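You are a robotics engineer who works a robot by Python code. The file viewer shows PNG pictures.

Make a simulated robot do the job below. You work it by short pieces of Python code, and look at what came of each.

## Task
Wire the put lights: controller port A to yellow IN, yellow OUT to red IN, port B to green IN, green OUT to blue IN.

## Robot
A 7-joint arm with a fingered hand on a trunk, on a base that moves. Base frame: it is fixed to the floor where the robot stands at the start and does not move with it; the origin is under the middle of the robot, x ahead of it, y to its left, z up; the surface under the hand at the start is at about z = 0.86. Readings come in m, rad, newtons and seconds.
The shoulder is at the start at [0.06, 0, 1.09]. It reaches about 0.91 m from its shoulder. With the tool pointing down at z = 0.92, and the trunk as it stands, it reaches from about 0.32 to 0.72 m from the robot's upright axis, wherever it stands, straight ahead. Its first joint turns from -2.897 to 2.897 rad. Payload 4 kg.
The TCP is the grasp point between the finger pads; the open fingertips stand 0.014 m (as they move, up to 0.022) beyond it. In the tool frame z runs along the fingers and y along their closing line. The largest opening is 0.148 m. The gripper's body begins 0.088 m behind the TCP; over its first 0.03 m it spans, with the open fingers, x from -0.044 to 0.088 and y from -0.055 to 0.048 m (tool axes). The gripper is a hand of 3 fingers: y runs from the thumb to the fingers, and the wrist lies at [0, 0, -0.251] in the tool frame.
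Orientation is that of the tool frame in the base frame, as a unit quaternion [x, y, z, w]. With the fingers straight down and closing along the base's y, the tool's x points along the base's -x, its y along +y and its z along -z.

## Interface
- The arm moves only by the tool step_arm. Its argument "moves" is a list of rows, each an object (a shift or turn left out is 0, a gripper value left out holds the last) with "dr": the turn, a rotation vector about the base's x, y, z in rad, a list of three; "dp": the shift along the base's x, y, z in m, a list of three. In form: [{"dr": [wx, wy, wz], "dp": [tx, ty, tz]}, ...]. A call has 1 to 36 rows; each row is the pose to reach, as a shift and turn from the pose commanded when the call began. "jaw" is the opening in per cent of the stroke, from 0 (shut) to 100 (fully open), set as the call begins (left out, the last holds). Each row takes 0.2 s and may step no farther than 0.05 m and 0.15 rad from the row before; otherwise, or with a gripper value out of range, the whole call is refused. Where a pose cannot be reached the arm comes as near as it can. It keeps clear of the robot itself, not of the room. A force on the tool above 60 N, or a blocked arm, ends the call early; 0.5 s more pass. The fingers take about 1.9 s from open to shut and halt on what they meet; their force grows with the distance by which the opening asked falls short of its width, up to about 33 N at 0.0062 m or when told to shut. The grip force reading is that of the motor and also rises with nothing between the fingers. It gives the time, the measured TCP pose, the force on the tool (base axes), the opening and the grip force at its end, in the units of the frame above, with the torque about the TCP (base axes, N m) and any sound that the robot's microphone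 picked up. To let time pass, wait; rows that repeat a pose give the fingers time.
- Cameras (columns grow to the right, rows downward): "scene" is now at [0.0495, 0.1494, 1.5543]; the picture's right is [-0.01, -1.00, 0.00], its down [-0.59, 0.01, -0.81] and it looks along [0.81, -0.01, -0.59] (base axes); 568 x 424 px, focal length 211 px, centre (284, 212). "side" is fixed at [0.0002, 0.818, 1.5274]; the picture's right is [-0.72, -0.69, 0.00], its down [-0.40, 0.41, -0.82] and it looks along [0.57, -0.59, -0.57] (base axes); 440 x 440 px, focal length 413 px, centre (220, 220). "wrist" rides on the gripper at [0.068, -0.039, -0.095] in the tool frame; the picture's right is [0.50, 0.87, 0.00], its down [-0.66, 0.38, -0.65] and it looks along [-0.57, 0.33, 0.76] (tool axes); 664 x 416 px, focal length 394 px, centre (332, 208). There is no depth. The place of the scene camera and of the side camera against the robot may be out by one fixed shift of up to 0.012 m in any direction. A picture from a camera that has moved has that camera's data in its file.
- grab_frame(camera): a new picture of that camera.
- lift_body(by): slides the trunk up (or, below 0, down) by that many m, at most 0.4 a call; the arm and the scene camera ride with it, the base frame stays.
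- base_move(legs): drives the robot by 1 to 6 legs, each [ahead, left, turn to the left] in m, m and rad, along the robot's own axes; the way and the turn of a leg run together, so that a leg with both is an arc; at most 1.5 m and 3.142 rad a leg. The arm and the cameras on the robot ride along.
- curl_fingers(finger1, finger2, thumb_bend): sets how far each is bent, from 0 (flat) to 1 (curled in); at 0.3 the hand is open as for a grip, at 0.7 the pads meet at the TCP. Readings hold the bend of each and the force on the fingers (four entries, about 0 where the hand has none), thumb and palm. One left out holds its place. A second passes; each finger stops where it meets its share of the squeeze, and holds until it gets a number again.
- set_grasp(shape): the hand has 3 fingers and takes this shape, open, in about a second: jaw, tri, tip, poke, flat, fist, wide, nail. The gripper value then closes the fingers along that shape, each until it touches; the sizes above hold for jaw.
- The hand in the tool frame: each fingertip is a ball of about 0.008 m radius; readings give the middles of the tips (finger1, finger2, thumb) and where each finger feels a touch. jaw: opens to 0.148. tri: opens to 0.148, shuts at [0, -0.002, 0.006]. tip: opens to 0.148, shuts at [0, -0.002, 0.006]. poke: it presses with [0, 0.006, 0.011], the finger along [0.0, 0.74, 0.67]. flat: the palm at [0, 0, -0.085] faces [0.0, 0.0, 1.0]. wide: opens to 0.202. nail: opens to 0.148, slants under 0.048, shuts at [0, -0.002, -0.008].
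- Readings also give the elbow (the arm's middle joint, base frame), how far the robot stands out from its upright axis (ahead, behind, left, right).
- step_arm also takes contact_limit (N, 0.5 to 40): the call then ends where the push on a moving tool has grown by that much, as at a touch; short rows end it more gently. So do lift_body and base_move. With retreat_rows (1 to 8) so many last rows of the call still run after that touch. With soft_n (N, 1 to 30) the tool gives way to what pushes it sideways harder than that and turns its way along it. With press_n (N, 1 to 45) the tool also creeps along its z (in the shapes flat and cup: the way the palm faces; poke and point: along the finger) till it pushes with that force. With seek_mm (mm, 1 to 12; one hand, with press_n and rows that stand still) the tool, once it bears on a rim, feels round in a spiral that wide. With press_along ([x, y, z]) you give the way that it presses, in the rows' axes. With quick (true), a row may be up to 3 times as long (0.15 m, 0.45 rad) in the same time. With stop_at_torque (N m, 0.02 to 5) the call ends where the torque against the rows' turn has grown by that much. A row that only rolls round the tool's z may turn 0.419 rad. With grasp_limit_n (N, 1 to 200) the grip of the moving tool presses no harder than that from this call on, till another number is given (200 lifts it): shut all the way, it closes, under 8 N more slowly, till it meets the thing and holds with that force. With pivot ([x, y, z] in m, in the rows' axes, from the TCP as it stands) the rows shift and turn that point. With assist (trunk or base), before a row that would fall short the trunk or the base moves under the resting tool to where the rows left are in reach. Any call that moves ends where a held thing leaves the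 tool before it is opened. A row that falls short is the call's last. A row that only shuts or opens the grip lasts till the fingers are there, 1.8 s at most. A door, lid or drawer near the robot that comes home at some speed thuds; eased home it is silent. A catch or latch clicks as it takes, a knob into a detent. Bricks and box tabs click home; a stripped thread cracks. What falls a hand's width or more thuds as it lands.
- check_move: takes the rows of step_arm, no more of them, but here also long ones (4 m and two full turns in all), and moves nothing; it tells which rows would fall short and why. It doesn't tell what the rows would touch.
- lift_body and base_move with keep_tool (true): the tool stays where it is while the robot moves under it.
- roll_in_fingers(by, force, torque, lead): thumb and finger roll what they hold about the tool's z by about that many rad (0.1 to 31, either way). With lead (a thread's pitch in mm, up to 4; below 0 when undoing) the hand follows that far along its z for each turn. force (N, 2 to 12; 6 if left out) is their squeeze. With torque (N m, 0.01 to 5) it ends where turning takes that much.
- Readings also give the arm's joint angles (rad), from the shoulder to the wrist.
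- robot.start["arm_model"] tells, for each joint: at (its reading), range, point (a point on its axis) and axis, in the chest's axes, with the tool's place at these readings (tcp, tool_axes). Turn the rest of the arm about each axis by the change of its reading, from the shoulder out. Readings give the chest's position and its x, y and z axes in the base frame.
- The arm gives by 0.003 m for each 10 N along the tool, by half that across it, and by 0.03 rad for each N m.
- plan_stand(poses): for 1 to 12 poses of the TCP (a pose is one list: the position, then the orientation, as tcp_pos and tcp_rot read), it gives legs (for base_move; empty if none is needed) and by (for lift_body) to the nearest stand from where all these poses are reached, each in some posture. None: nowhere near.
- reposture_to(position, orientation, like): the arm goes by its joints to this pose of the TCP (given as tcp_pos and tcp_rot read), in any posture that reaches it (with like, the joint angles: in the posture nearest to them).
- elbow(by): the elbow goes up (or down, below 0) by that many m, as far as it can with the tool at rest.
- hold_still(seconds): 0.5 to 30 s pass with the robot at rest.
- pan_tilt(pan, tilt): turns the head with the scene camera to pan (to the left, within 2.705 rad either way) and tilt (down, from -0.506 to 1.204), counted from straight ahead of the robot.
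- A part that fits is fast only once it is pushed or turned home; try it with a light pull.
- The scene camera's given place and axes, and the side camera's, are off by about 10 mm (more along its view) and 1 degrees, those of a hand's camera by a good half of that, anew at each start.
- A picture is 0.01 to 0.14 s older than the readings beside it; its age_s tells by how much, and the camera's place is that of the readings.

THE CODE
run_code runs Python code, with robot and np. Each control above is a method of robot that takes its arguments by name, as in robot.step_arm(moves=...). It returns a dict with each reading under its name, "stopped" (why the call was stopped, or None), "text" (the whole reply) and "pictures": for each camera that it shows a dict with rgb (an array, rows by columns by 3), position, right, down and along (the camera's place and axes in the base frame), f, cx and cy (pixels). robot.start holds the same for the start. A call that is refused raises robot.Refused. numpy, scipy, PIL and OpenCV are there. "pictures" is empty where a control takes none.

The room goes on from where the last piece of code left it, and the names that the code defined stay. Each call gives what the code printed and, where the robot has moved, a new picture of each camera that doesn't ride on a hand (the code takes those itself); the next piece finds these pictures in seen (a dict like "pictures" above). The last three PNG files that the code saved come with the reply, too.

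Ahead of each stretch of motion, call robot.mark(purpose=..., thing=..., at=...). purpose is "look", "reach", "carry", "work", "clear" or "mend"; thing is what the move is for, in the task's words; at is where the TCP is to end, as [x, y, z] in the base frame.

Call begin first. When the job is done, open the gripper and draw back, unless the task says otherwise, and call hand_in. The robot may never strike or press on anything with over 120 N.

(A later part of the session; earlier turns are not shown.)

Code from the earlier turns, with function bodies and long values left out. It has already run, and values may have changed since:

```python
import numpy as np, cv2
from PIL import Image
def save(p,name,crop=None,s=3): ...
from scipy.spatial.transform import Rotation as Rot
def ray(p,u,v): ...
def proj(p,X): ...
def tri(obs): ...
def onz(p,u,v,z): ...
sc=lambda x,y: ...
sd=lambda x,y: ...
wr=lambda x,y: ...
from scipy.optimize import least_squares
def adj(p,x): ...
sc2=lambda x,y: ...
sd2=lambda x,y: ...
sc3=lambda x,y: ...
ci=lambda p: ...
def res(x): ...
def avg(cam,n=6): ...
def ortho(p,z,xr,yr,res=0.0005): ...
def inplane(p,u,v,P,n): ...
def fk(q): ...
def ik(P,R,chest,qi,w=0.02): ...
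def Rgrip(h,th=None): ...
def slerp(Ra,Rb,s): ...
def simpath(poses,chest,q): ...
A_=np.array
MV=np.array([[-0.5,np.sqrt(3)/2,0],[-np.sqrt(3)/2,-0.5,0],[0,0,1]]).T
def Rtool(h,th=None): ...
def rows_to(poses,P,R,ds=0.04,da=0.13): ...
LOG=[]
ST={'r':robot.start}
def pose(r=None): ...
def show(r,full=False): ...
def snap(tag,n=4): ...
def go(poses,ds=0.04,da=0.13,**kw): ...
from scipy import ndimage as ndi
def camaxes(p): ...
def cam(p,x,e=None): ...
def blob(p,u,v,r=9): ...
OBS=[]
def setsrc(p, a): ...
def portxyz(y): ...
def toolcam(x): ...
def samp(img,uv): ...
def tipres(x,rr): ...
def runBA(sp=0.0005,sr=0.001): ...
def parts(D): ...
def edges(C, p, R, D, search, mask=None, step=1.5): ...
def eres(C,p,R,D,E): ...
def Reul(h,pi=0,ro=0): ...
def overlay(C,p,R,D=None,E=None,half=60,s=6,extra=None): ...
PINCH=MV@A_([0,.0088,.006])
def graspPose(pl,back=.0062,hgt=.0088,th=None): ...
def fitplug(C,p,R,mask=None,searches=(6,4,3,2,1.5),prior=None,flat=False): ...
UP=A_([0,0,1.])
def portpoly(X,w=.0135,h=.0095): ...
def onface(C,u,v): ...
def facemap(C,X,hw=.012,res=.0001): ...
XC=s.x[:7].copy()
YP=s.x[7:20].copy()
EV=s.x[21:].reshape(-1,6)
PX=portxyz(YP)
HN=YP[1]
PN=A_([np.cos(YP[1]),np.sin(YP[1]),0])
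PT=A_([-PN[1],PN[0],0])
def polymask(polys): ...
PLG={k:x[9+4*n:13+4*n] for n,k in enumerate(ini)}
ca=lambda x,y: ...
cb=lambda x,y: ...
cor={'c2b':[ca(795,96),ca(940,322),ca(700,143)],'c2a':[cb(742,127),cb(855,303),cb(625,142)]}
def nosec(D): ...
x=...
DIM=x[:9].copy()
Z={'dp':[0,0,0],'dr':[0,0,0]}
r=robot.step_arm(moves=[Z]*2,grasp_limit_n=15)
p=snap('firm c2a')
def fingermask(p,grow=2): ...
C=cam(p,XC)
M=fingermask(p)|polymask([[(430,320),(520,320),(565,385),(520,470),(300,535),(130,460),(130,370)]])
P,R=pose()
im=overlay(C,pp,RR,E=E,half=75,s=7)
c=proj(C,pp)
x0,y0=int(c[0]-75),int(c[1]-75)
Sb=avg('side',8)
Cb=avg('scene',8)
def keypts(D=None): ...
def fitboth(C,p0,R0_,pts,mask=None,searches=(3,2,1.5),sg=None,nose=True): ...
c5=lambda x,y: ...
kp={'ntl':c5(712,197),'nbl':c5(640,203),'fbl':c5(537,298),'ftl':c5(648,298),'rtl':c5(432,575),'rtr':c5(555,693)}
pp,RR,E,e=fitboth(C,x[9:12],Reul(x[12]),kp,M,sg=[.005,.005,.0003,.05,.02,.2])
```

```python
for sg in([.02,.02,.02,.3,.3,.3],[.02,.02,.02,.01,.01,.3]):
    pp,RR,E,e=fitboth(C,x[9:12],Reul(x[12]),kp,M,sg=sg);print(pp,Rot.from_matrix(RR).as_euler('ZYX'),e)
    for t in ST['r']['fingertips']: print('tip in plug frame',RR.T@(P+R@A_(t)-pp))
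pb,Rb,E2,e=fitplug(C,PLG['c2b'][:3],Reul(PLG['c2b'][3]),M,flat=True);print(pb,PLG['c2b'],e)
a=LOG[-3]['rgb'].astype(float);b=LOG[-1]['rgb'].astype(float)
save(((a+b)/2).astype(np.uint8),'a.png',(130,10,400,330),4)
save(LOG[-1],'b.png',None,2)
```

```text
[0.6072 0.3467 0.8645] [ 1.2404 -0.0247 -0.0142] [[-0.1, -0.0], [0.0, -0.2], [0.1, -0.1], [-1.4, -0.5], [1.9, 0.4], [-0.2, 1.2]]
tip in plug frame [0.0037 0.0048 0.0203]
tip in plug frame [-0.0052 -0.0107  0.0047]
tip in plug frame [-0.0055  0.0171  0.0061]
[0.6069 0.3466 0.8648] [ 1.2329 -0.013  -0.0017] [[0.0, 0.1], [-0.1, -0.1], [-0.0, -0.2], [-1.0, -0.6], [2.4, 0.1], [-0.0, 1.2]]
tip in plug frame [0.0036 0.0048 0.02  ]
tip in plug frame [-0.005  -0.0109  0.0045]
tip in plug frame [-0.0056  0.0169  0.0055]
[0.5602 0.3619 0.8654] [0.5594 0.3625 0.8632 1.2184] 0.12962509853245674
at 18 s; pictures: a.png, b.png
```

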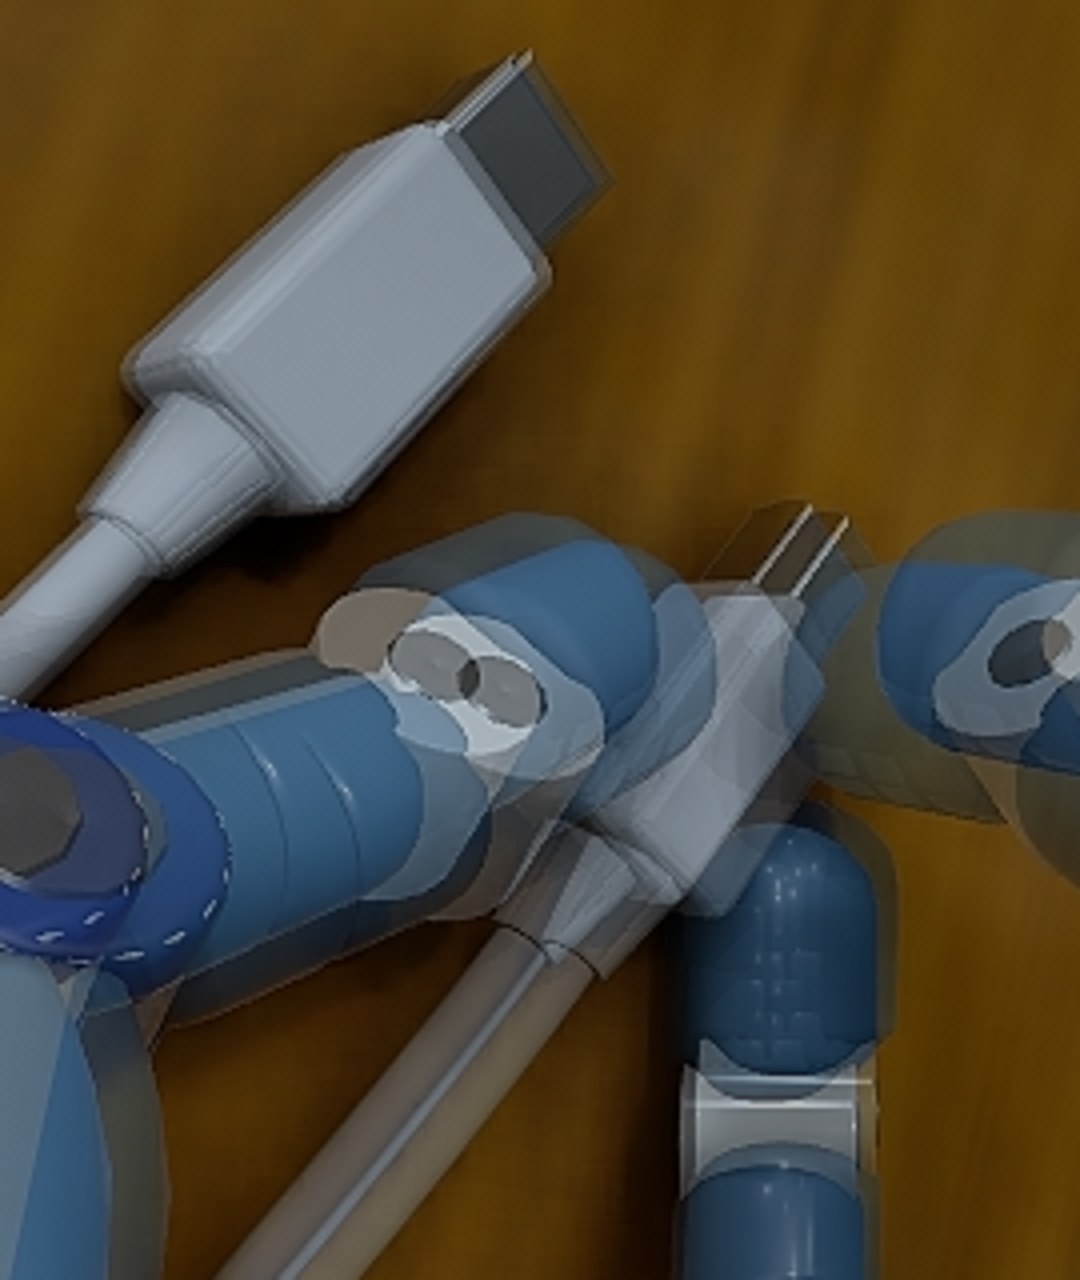

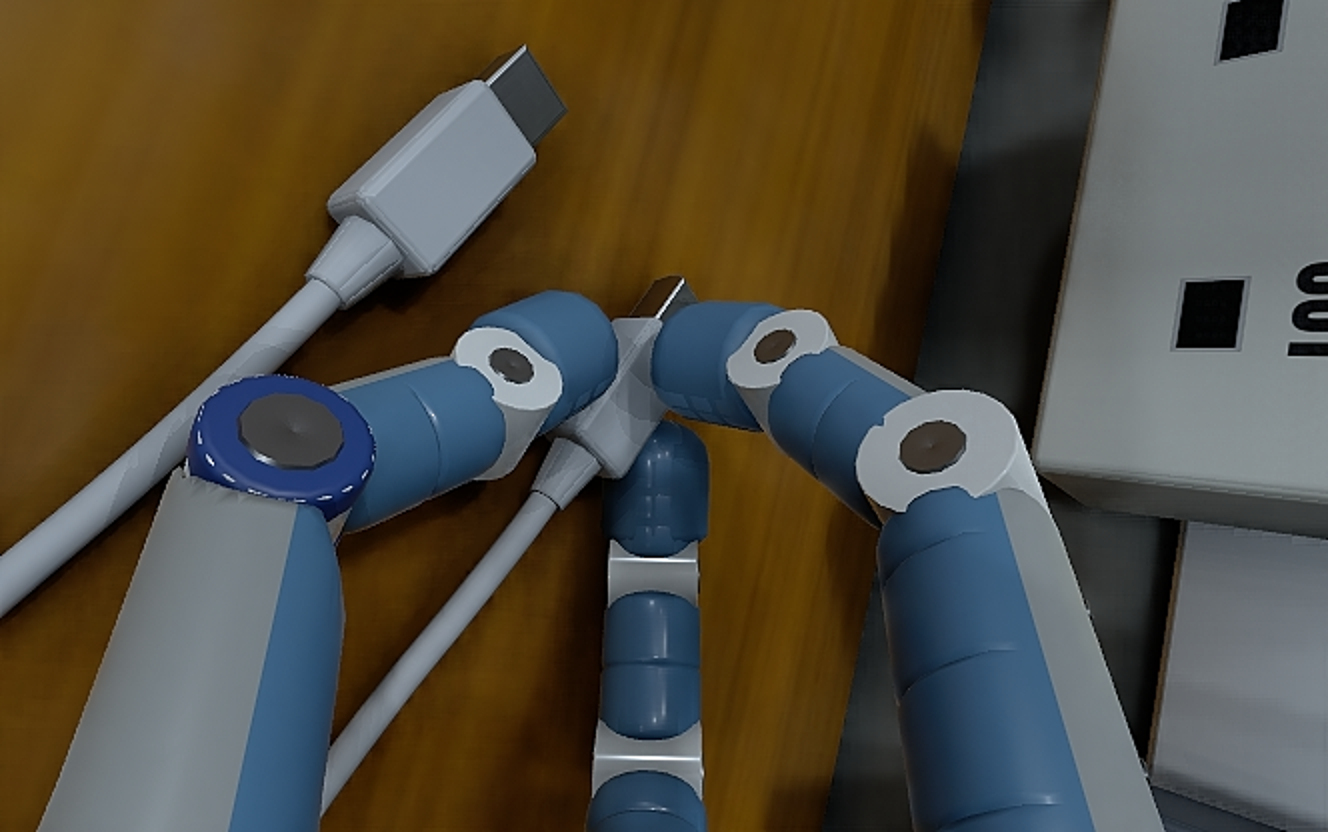

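```python
r=robot.curl_fingers(finger2=0.72,thumb_bend=0.72);show(r);print(r['fingertips'],r['finger_force'])
p=snap('firm2 c2a');save(p,'a.png',(200,100,460,300),5)
```

```text
{'stopped': None, 'clock': 18.5, 'tcp_pos': [0.5997, 0.3412, 0.8776], 'wrist_force': [-1.4, -1.9, 2.6], 'wrist_torque': [0.02, -0.01, 0.0], 'bend': [0.69, 0.64, 0.7], 'finger forces': [0.1, 5.5, 0.0, 0.0, 7.9, 0.1], 'joint angles': [0.159, 0.393, -0.058, 1.531, 1.044, 1.265, -0.749]}
{'mean force': [-1.02, -0.48, 2.93], 'touch': [None, [-0.0115, 0.0054, 0.0085], [-0.0031, -0.0081, 0.0106]]}
[[0.009, 0.0046, 0.0051], [-0.0132, 0.0109, 0.0082], [0.0002, -0.0118, 0.0079]] 6.8
at 19 s; pictures: scene, side, a.png
```

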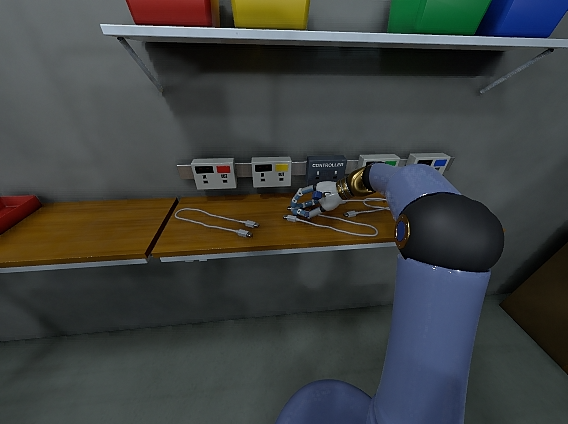

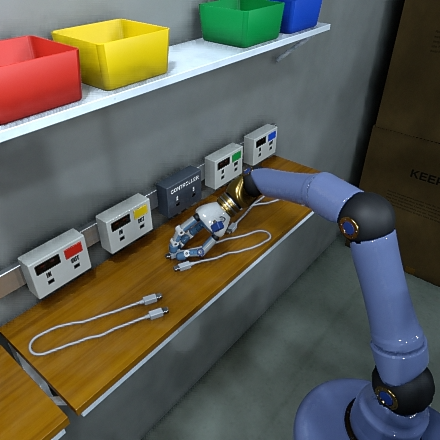

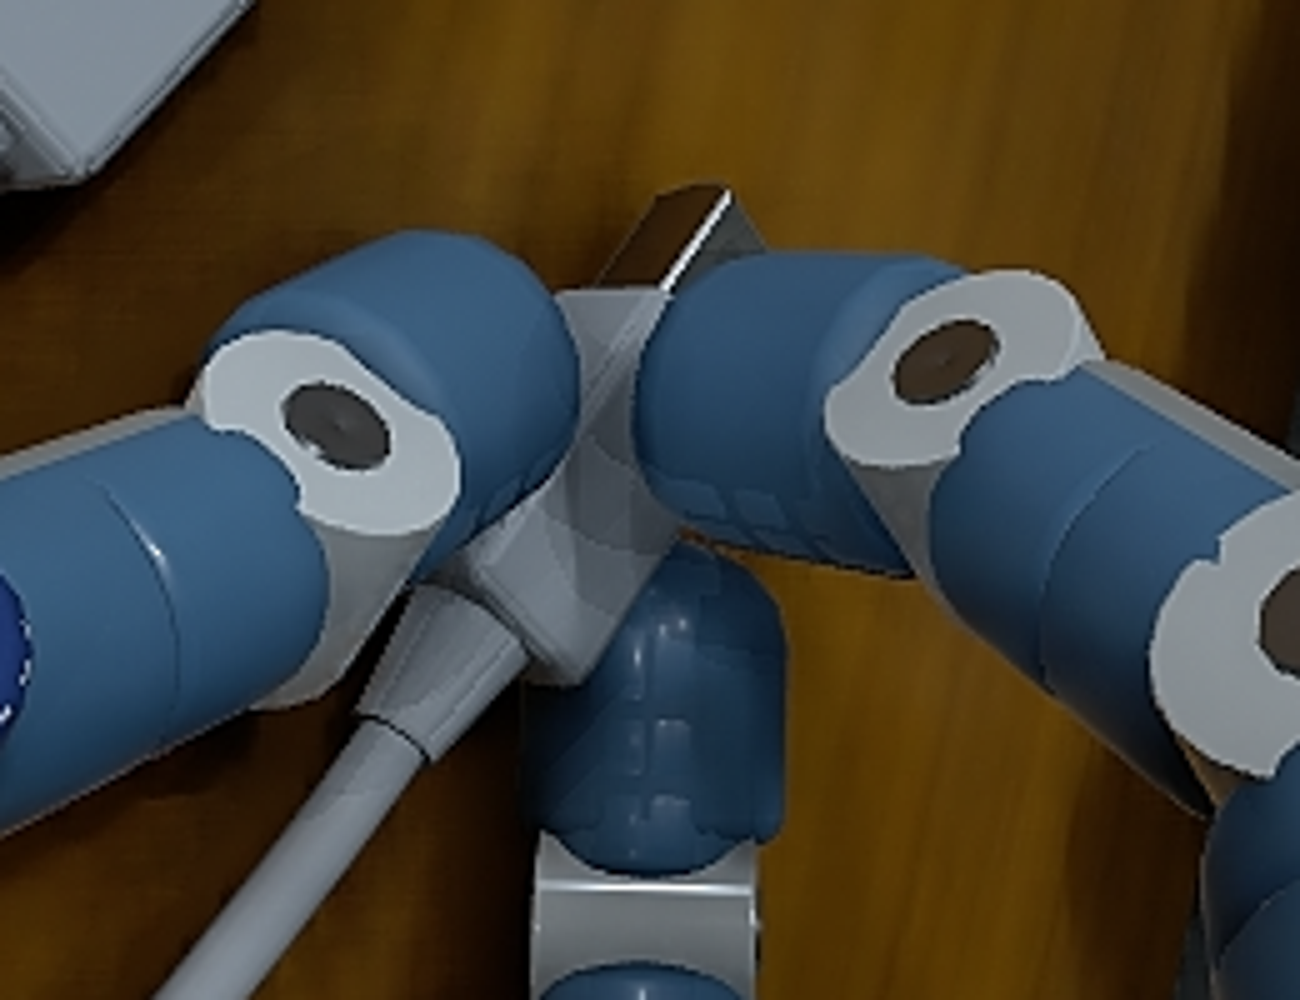

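```python
robot.mark(purpose='carry',thing='plug to controller port A',at=(PX['A']-PN*.02+[0,0,.012]).tolist())
P,R=pose()
r=go([(P+[0,0,.008],R),(P+[0,0,.016],R),(P+[0,0,.035],R)],ds=.01);print(r['fingertips'],r['finger_force'])
p=snap('lift c2a');save(p,'a.png',(200,100,460,300),5);save(p,'b.png',None,2)
```

```text
{'stopped': None, 'clock': 19.7, 'tcp_pos': [0.6016, 0.3429, 0.912], 'wrist_force': [0.0, -0.1, -1.3], 'wrist_torque': [0.0, -0.01, 0.0], 'bend': [0.69, 0.64, 0.7], 'finger forces': [0.1, 5.3, 0.0, 0.0, 5.2, 0.0], 'joint angles': [0.154, 0.375, -0.059, 1.45, 1.018, 1.312, -0.66]}
{'touch': [None, [-0.0106, 0.0056, 0.0086], [-0.0034, -0.0069, 0.0086]], "joints allow a turn about the tool's z of": [3.665, -2.443]}
[[0.009, 0.0046, 0.0051], [-0.0139, 0.0097, 0.0081], [0.0002, -0.0118, 0.0079]] 5.1
at 20 s; pictures: scene, side, a.png, b.png
```

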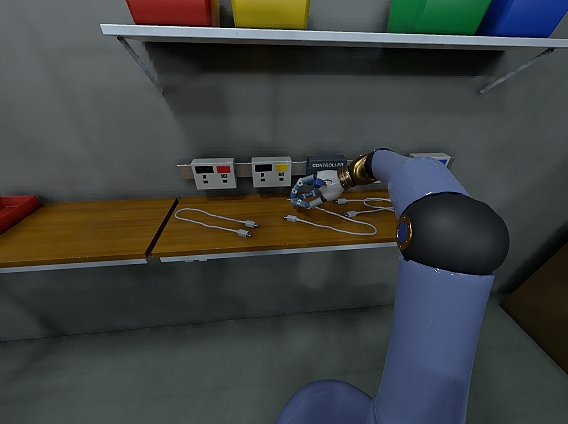

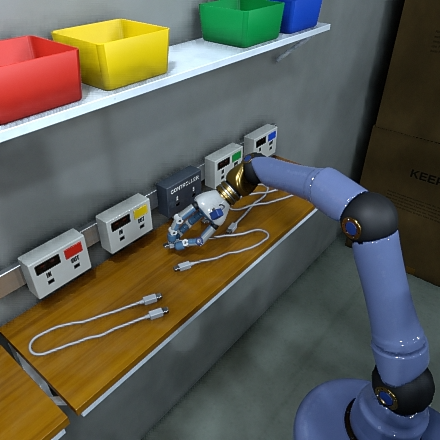

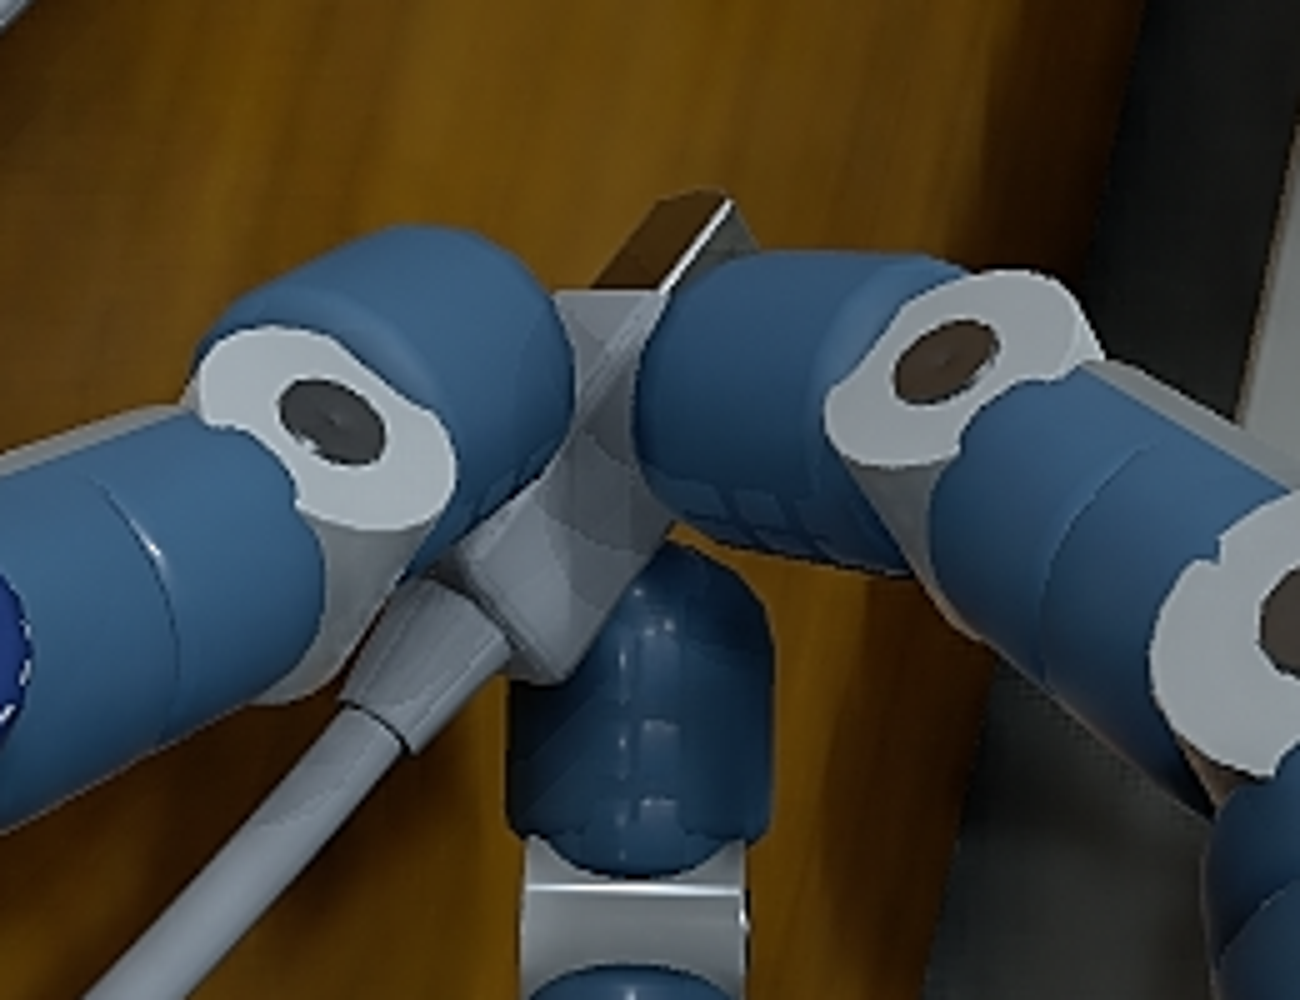

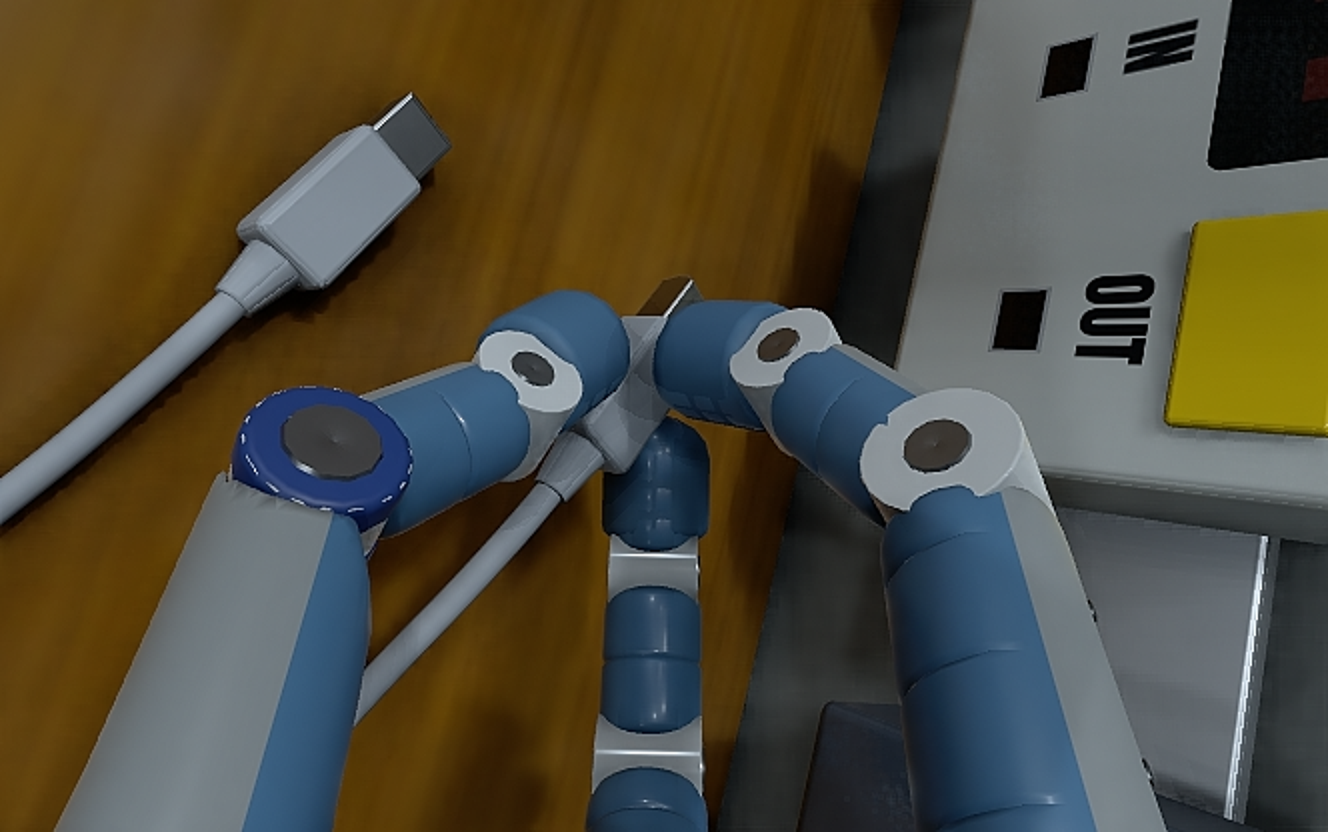

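```python
save(p,'a.png',(255,125,375,265),8)
```

```text
at 20 s; pictures: a.png
```

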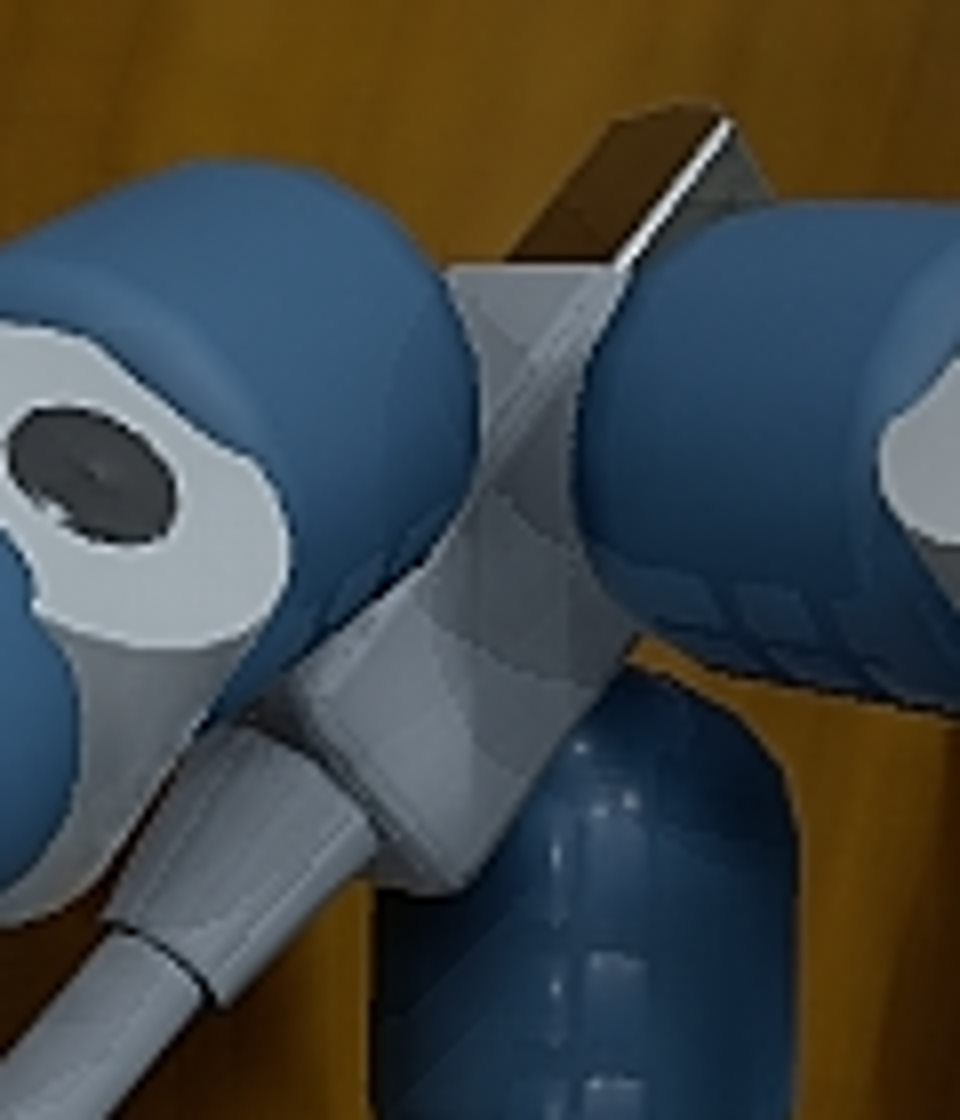

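```python
c8=lambda x,y:(255+x/8,125+y/8)
TC=toolcam(XC)
def tcam(p): 
    c=toolcam(XC);c['rgb']=p['rgb'];return c
RPT=(Reul(0).T@Rtool(0)).T     # nominal plug axes in the tool frame
def HM(p): return fingermask(p)|polymask([[(470,330),(540,330),(590,385),(535,470),(380,535),(220,460),(220,370)]])
def report(pt,Rt):
    print('plug in V',MV.T@pt,'yaw,pitch,roll deg',np.degrees(Rot.from_matrix(RPT.T@Rt).as_euler('ZYX')),'nose V',MV.T@(pt+Rt@keypts()['nose']))
    for t in ST['r']['fingertips']: print('  tip in plug frame',Rt.T@(A_(t)-pt))
    for t in ST['r'].get('touch',[]):
        if t: print('  touch',Rt.T@(A_(t)-pt))
kp={'ntl':c8(730,120),'nbl':c8(615,121),'ftl':c8(624,268),'rtl':c8(298,692),'rtr':c8(462,888),'boot':c8(163,960)}
C=tcam(p)
pt,Rt,E,e=fitboth(C,PINCH+RPT@A_([.006,0,-.004]),RPT,kp,HM(p));print(e);report(pt,Rt)
Image.fromarray(overlay(C,pt,Rt,E=E,half=75,s=7)).save('a.png')
def aim(port,gap,pt,Rt,off=(0,0)):
    Rw=Reul(HN)@Rt.T;nose=pt+Rt@keypts()['nose']
    return PX[port]-PN*gap+PT*off[0]+UP*off[1]-Rw@nose,Rw
Pa,Ra=aim('A',.02,pt,Rt);print(Pa)
P,R=pose()
path=[((P+Pa)/2+[-.012,0,.015],slerp(R,Ra,.55)),(Pa,Ra)]
print(robot.check_move(moves=rows_to(path,P,R))['text'])
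```

```text
[[0.2, -0.2], [-0.1, -0.0], [-0.6, -0.0], [-0.4, 0.5], [-0.7, 1.1], [-1.0, 0.7]]
plug in V [0.0056 0.008  0.0162] yaw,pitch,roll deg [-0.8295 -1.3612  1.9291] nose V [ 0.0059 -0.0067  0.0362]
  tip in plug frame [0.0017 0.0068 0.021 ]
  tip in plug frame [-0.0059 -0.0097  0.0058]
  tip in plug frame [-0.0056  0.016   0.0063]
  touch [-0.0051 -0.0044  0.006 ]
  touch [-0.0053  0.01    0.0055]
[0.6263 0.2749 0.955 ]
every row is in reach
fingertips at the last pose, as now bent (base frame): [[0.635, 0.275, 0.961], [0.629, 0.258, 0.945], [0.627, 0.284, 0.945]]
at 20 s; pictures: scene, side, a.png
```

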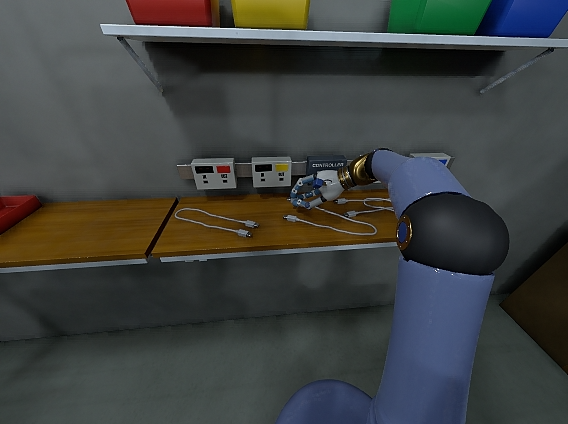

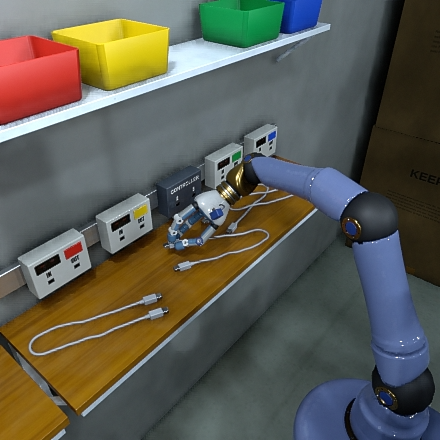

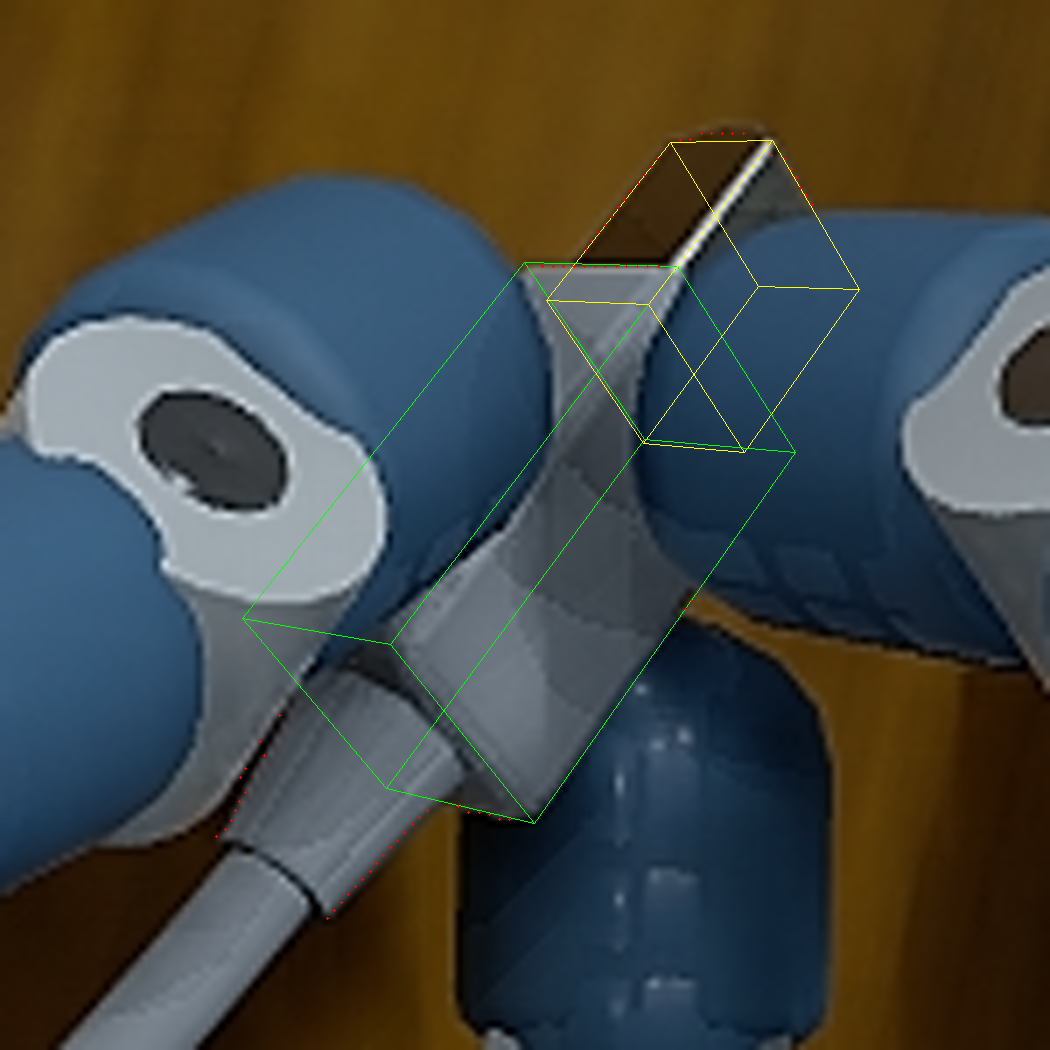

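```python
print([(i,q['tag']) for i,q in enumerate(LOG)])
ILIFT=len(LOG)-1
for i in(5,ILIFT):
    C=cam(LOG[i],XC)
    for k in('yIN','yOUT'):
        u=proj(C,PX[k])
        if u[1]>22:
            b=blob(C,*u,r=27);print(i,k,u,b);OBS.append((i,k,b[0],b[1]))
views=[0,1,2,3,4,5,ILIFT]
pv={'c2b':views,'c2a':[0,1,2,3],'c3b':[0,1,3]};pn=list(pv)
PL0=np.concatenate([PLG[k] for k in pn]);PL0[4:8]=[.601,.3472,.863,1.219]
nv=len(views)
def unpack(y): return y[:7],y[7:20],y[20],y[21:30],y[30:42].reshape(3,4),dict(zip(views,y[42:].reshape(nv,6)))
y=np.r_[XC,YP,.009,DIM,PL0,np.zeros(6*nv)];y[42:42+30]=EV[:5].ravel()
D0=DIM.copy()
for search in(5,3,2,2):
    xc,yp,rr,D,pl,ev=unpack(y);CC={i:cam(LOG[i],xc,ev[i]) for i in views}
    EE=[(n,i,edges(CC[i],pl[n,:3],Reul(pl[n,3]),D,search*(1 if i>=4 else .6))) for n,k in enumerate(pn) for i in pv[k]]
    EE=[(n,i,E[E[:,0]!=1]) for n,i,E in EE]
    def f(y):
        xc,yp,rr,D,pl,ev=unpack(y);X=portxyz(yp);CC={i:cam(LOG[i],xc,ev[i]) for i in views};Ev=y[42:].reshape(nv,6)
        r=[(proj(CC[i],X[k])-[u,v])/0.35 for i,k,u,v in OBS]
        r+=[np.tanh(eres(CC[i],pl[n,:3],Reul(pl[n,3]),D,E)/1.5)*1.5/1.0 for n,i,E in EE]
        r+=[(proj(CC[5],pl[0,:3]+nosec(D)@Reul(pl[0,3]).T)-cor['c2b']).ravel()/.5]
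        t=tipres(xc,rr);t=0.0007*np.tanh(t/0.0007)
        r+=[xc[:3]/0.006,xc[3:6]/0.01,xc[6:7]/0.0005,(Ev[:,:3]/.0007).ravel(),(Ev[:,3:]/.0015).ravel(),t/0.0012,(np.diff(yp[3:])+[.06,.12,.06,.12,.06,.12,.06,.12,.06])/0.0001,(D-D0)/.001,(pl[:,2]-pl[:,2].mean())/.0002]
        return np.concatenate(r)
    s=least_squares(f,y,x_scale=.001,max_nfev=12);y=s.x
xc,yp,rr,D,pl,ev=unpack(y);sd_=np.sqrt(np.diag(np.linalg.inv(s.jac.T@s.jac)))
print(s.cost,xc,yp[:3],'\nD',D,'\n',sd_[21:30],'\n',pl,'\n',y[42:].reshape(nv,6))
print([(n,i,round(float(np.median(eres(cam(LOG[i],xc,ev[i]),pl[n,:3],Reul(pl[n,3]),D,E[E[:,0]==0]))),2)) for n,i,E in EE])
```

```text
[(0, 'start'), (1, 'base1'), (2, 'high'), (3, 'low'), (4, 'pre c2a'), (5, 'at c2a'), (6, 'shut c2a'), (7, 'firm c2a'), (8, 'firm2 c2a'), (9, 'lift c2a')]
5 yOUT [599.3139 158.3821] (np.float64(598.0513269986894), np.float64(156.9618610747051), 953.75)
9 yIN [531.5033  33.552 ] (np.float64(533.582249070632), np.float64(34.06639172862454), 538.0)
9 yOUT [507.8739 159.352 ] (np.float64(509.9182152960687), np.float64(160.27793629889766), 640.6875)
41.95107167199696 [ 0.0063 -0.0007 -0.0016  0.0026 -0.0008 -0.0005 -0.0001] [0.6816 0.0785 0.9391] 
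D [0.0274 0.0147 0.0123 0.0111 0.0114 0.0079 0.01   0.0048 0.0031] 
 [0.0001 0.0001 0.0002 0.0002 0.0002 0.0003 0.001  0.0001 0.0002] 
 [[0.5595 0.362  0.8636 1.2183]
 [0.6008 0.3471 0.8635 1.2173]
 [0.5814 0.1721 0.8635 1.8591]] 
 [[ 0.     -0.     -0.     -0.0007  0.      0.0004]
 [-0.0001 -0.0003  0.0002  0.0003 -0.0001 -0.0002]
 [-0.0005  0.0004  0.0002  0.0007  0.0008  0.0003]
 [ 0.0004 -0.0001  0.0006 -0.0004 -0.0001 -0.0003]
 [ 0.0006  0.0002 -0.0008 -0.0003 -0.0003 -0.0002]
 [ 0.0002 -0.0004  0.0005  0.0004 -0.0002  0.0001]
 [-0.0006  0.0002 -0.0006 -0.0003 -0.0005 -0.0002]]
[(0, 0, -0.04), (0, 1, -0.1), (0, 2, 0.0), (0, 3, -0.1), (0, 4, 0.09), (0, 5, 0.02), (0, 9, 0.1), (1, 0, -0.19), (1, 1, -0.1), (1, 2, -0.04), (1, 3, -0.18), (2, 0, -0.08), (2, 1, -0.07), (2, 3, -0.15)]
at 20 s; pictures: none, as the robot has not moved
```

```python
XC=xc.copy();YP=yp.copy();DIM=D.copy();PX=portxyz(YP);HN=YP[1];PN=A_([np.cos(HN),np.sin(HN),0]);PT=A_([-PN[1],PN[0],0])
for n,k in enumerate(pn): PLG[k]=pl[n].copy()
EVD=dict(ev)
r=go(path,ds=.025,da=.11);print(r['fingertips'],r['finger_force'])
p=snap('pre A');save(p,'a.png',None,2);save(p,'b.png',(255,65,415,265),6)
```

```text
{'stopped': None, 'clock': 22.4, 'tcp_pos': [0.6239, 0.2741, 0.9566], 'wrist_force': [-0.2, -0.2, -0.9], 'wrist_torque': [0.04, 0.02, 0.05], 'bend': [0.69, 0.64, 0.7], 'finger forces': [0.0, 5.1, 0.1, 0.0, 5.0, 0.1], 'joint angles': [-0.075, 0.01, -0.033, 1.772, 0.065, 0.429, 0.935]}
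{'touch': [None, [-0.0114, 0.0051, 0.0075], [-0.0027, -0.0069, 0.0087]], "joints allow a turn about the tool's z of": [1.92, -3.84]}
[[0.009, 0.0046, 0.0051], [-0.0139, 0.0097, 0.0081], [0.0002, -0.0118, 0.0079]] 5.0
at 22 s; pictures: scene, side, a.png, b.png
```

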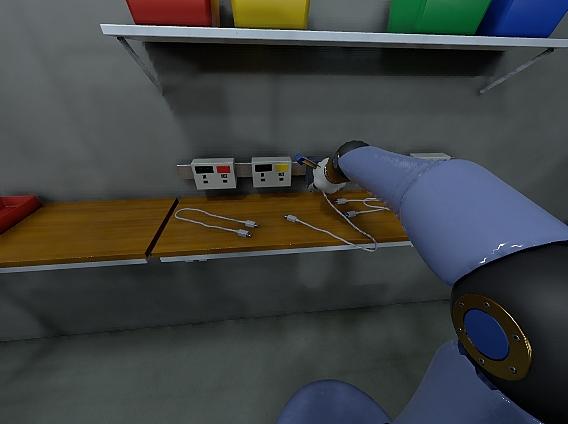

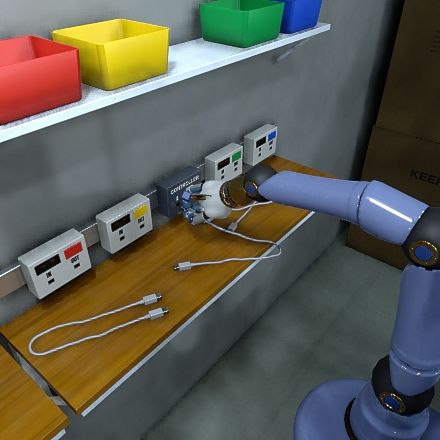

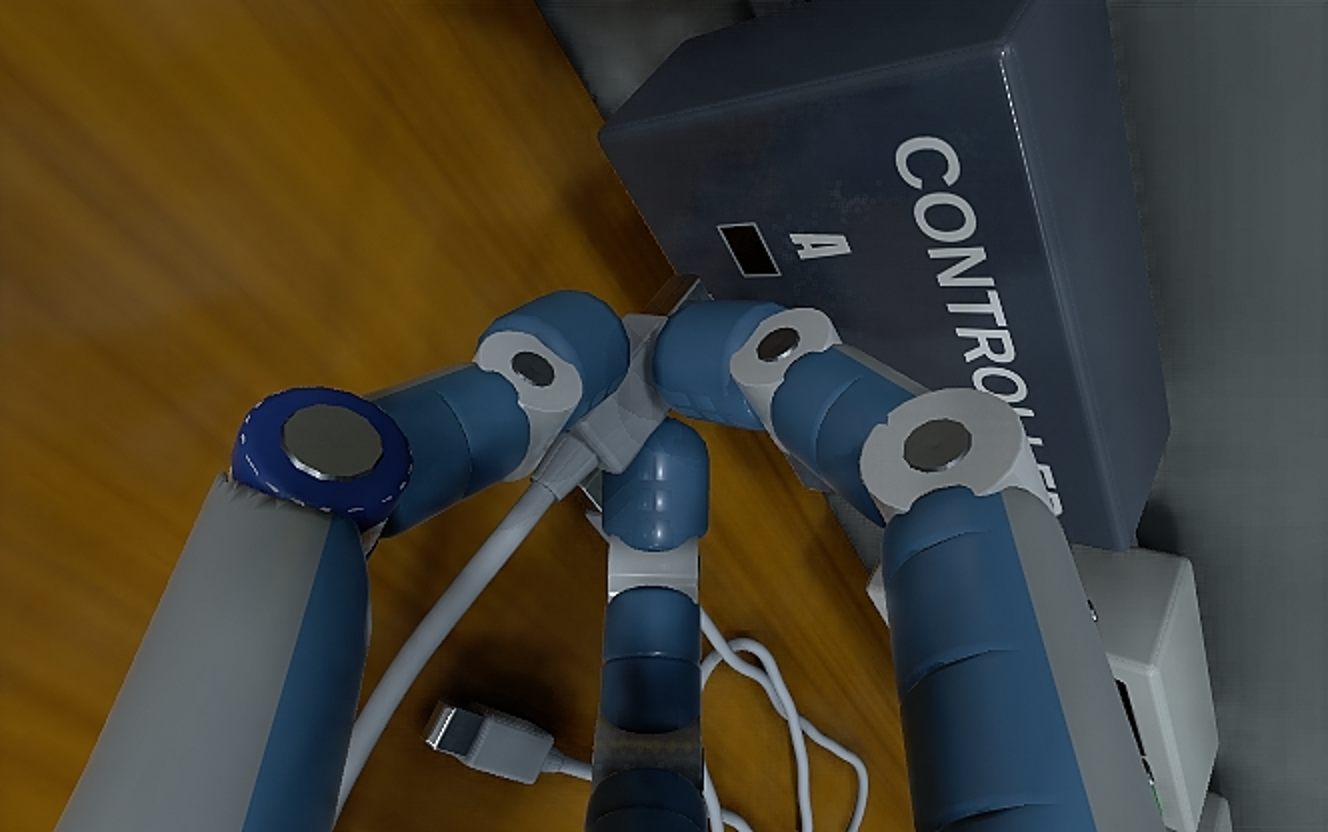

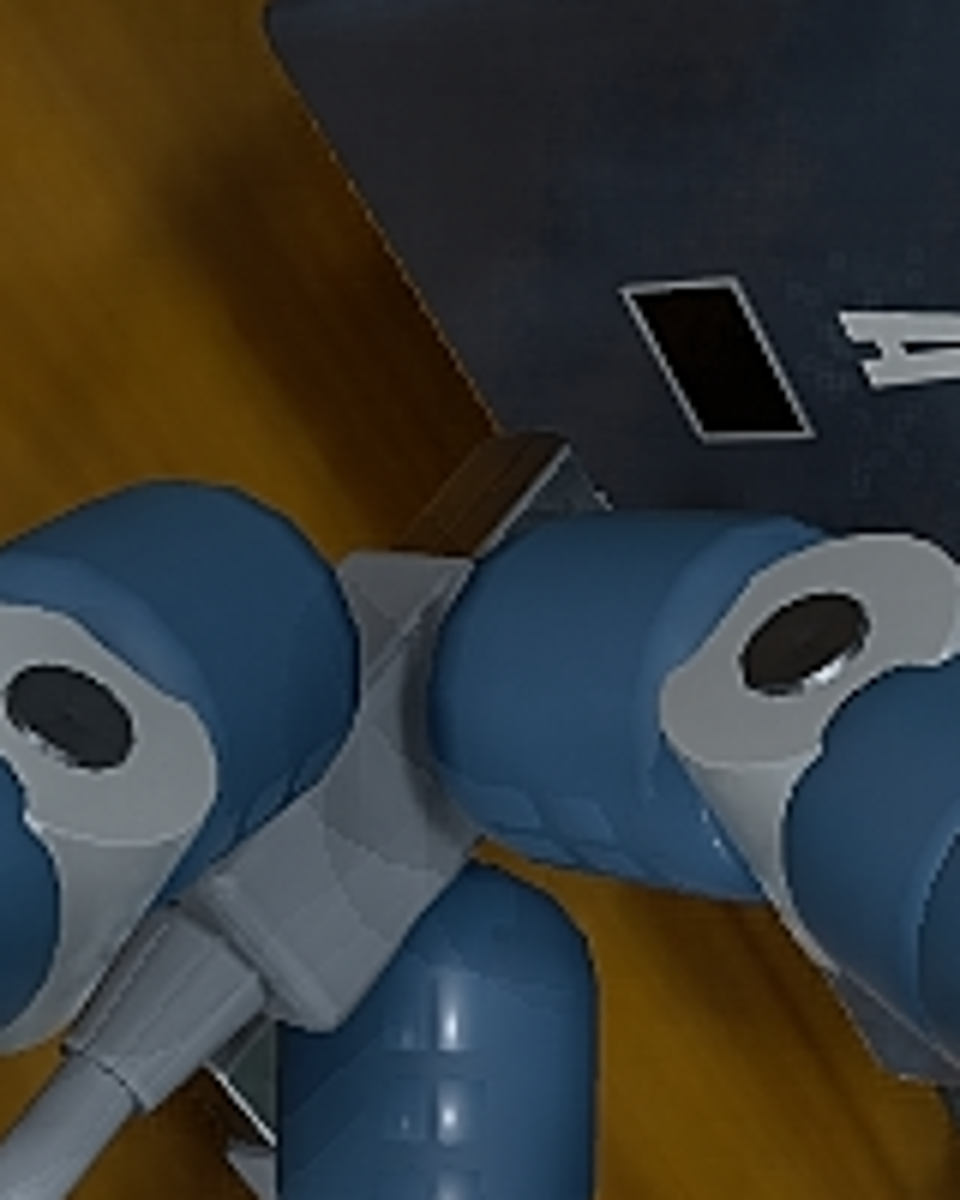

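```python
IA=len(LOG)-1;C=cam(p,XC)
c6=lambda x,y:A_([255+x/6,65+y/6])
q=[c6(630,294),c6(731,286),c6(803,431),c6(708,436)]
def diagx(q):
    t=np.linalg.solve(np.stack([q[2]-q[0],q[1]-q[3]],1),q[1]-q[0]);return q[0]+t[0]*(q[2]-q[0])
uA=diagx(q);print(uA,proj(C,PX['A']),blob(C,*uA,r=22));OBS.append((IA,'A',*uA))
print([np.round([(onface(C,*u)-PX['A'])@PT,(onface(C,*u)-PX['A'])@UP],4) for u in q])
Mc=polymask([[(590,700),(700,700),(700,832),(590,832)]])
pb,Rb,E,e=fitplug(C,PLG['c3b'][:3],Reul(PLG['c3b'][3]),Mc,flat=True);print(pb,Rot.from_matrix(Rb).as_euler('ZYX'),e,PLG['c3b'])
Image.fromarray(overlay(C,pb,Rb,E=E,half=50,s=8)).save('a.png')
ims=[facemap(c,(PX['A']+PX['B'])/2+UP*.015,.07,.0002) for c in(cam(LOG[1],XC,EVD[1]),C)]
Image.fromarray(np.clip(np.hstack(ims)*1.6,0,255).astype(np.uint8)).save('b.png')
```

```text
[374.8283 125.7427] [370.1827 114.0571] (np.float64(374.66271351259934), np.float64(125.12554963639438), 369.5625)
[array([ 0.0005, -0.0055]), array([0.0004, 0.0038]), array([-0.0127,  0.0037]), array([-0.0129, -0.0053])]
[0.5811 0.1651 0.8633] [ 1.8696 -0.0191 -0.007 ] 0.34334216782138005 [0.5814 0.1721 0.8635 1.8591]
at 22 s; pictures: a.png, b.png
```

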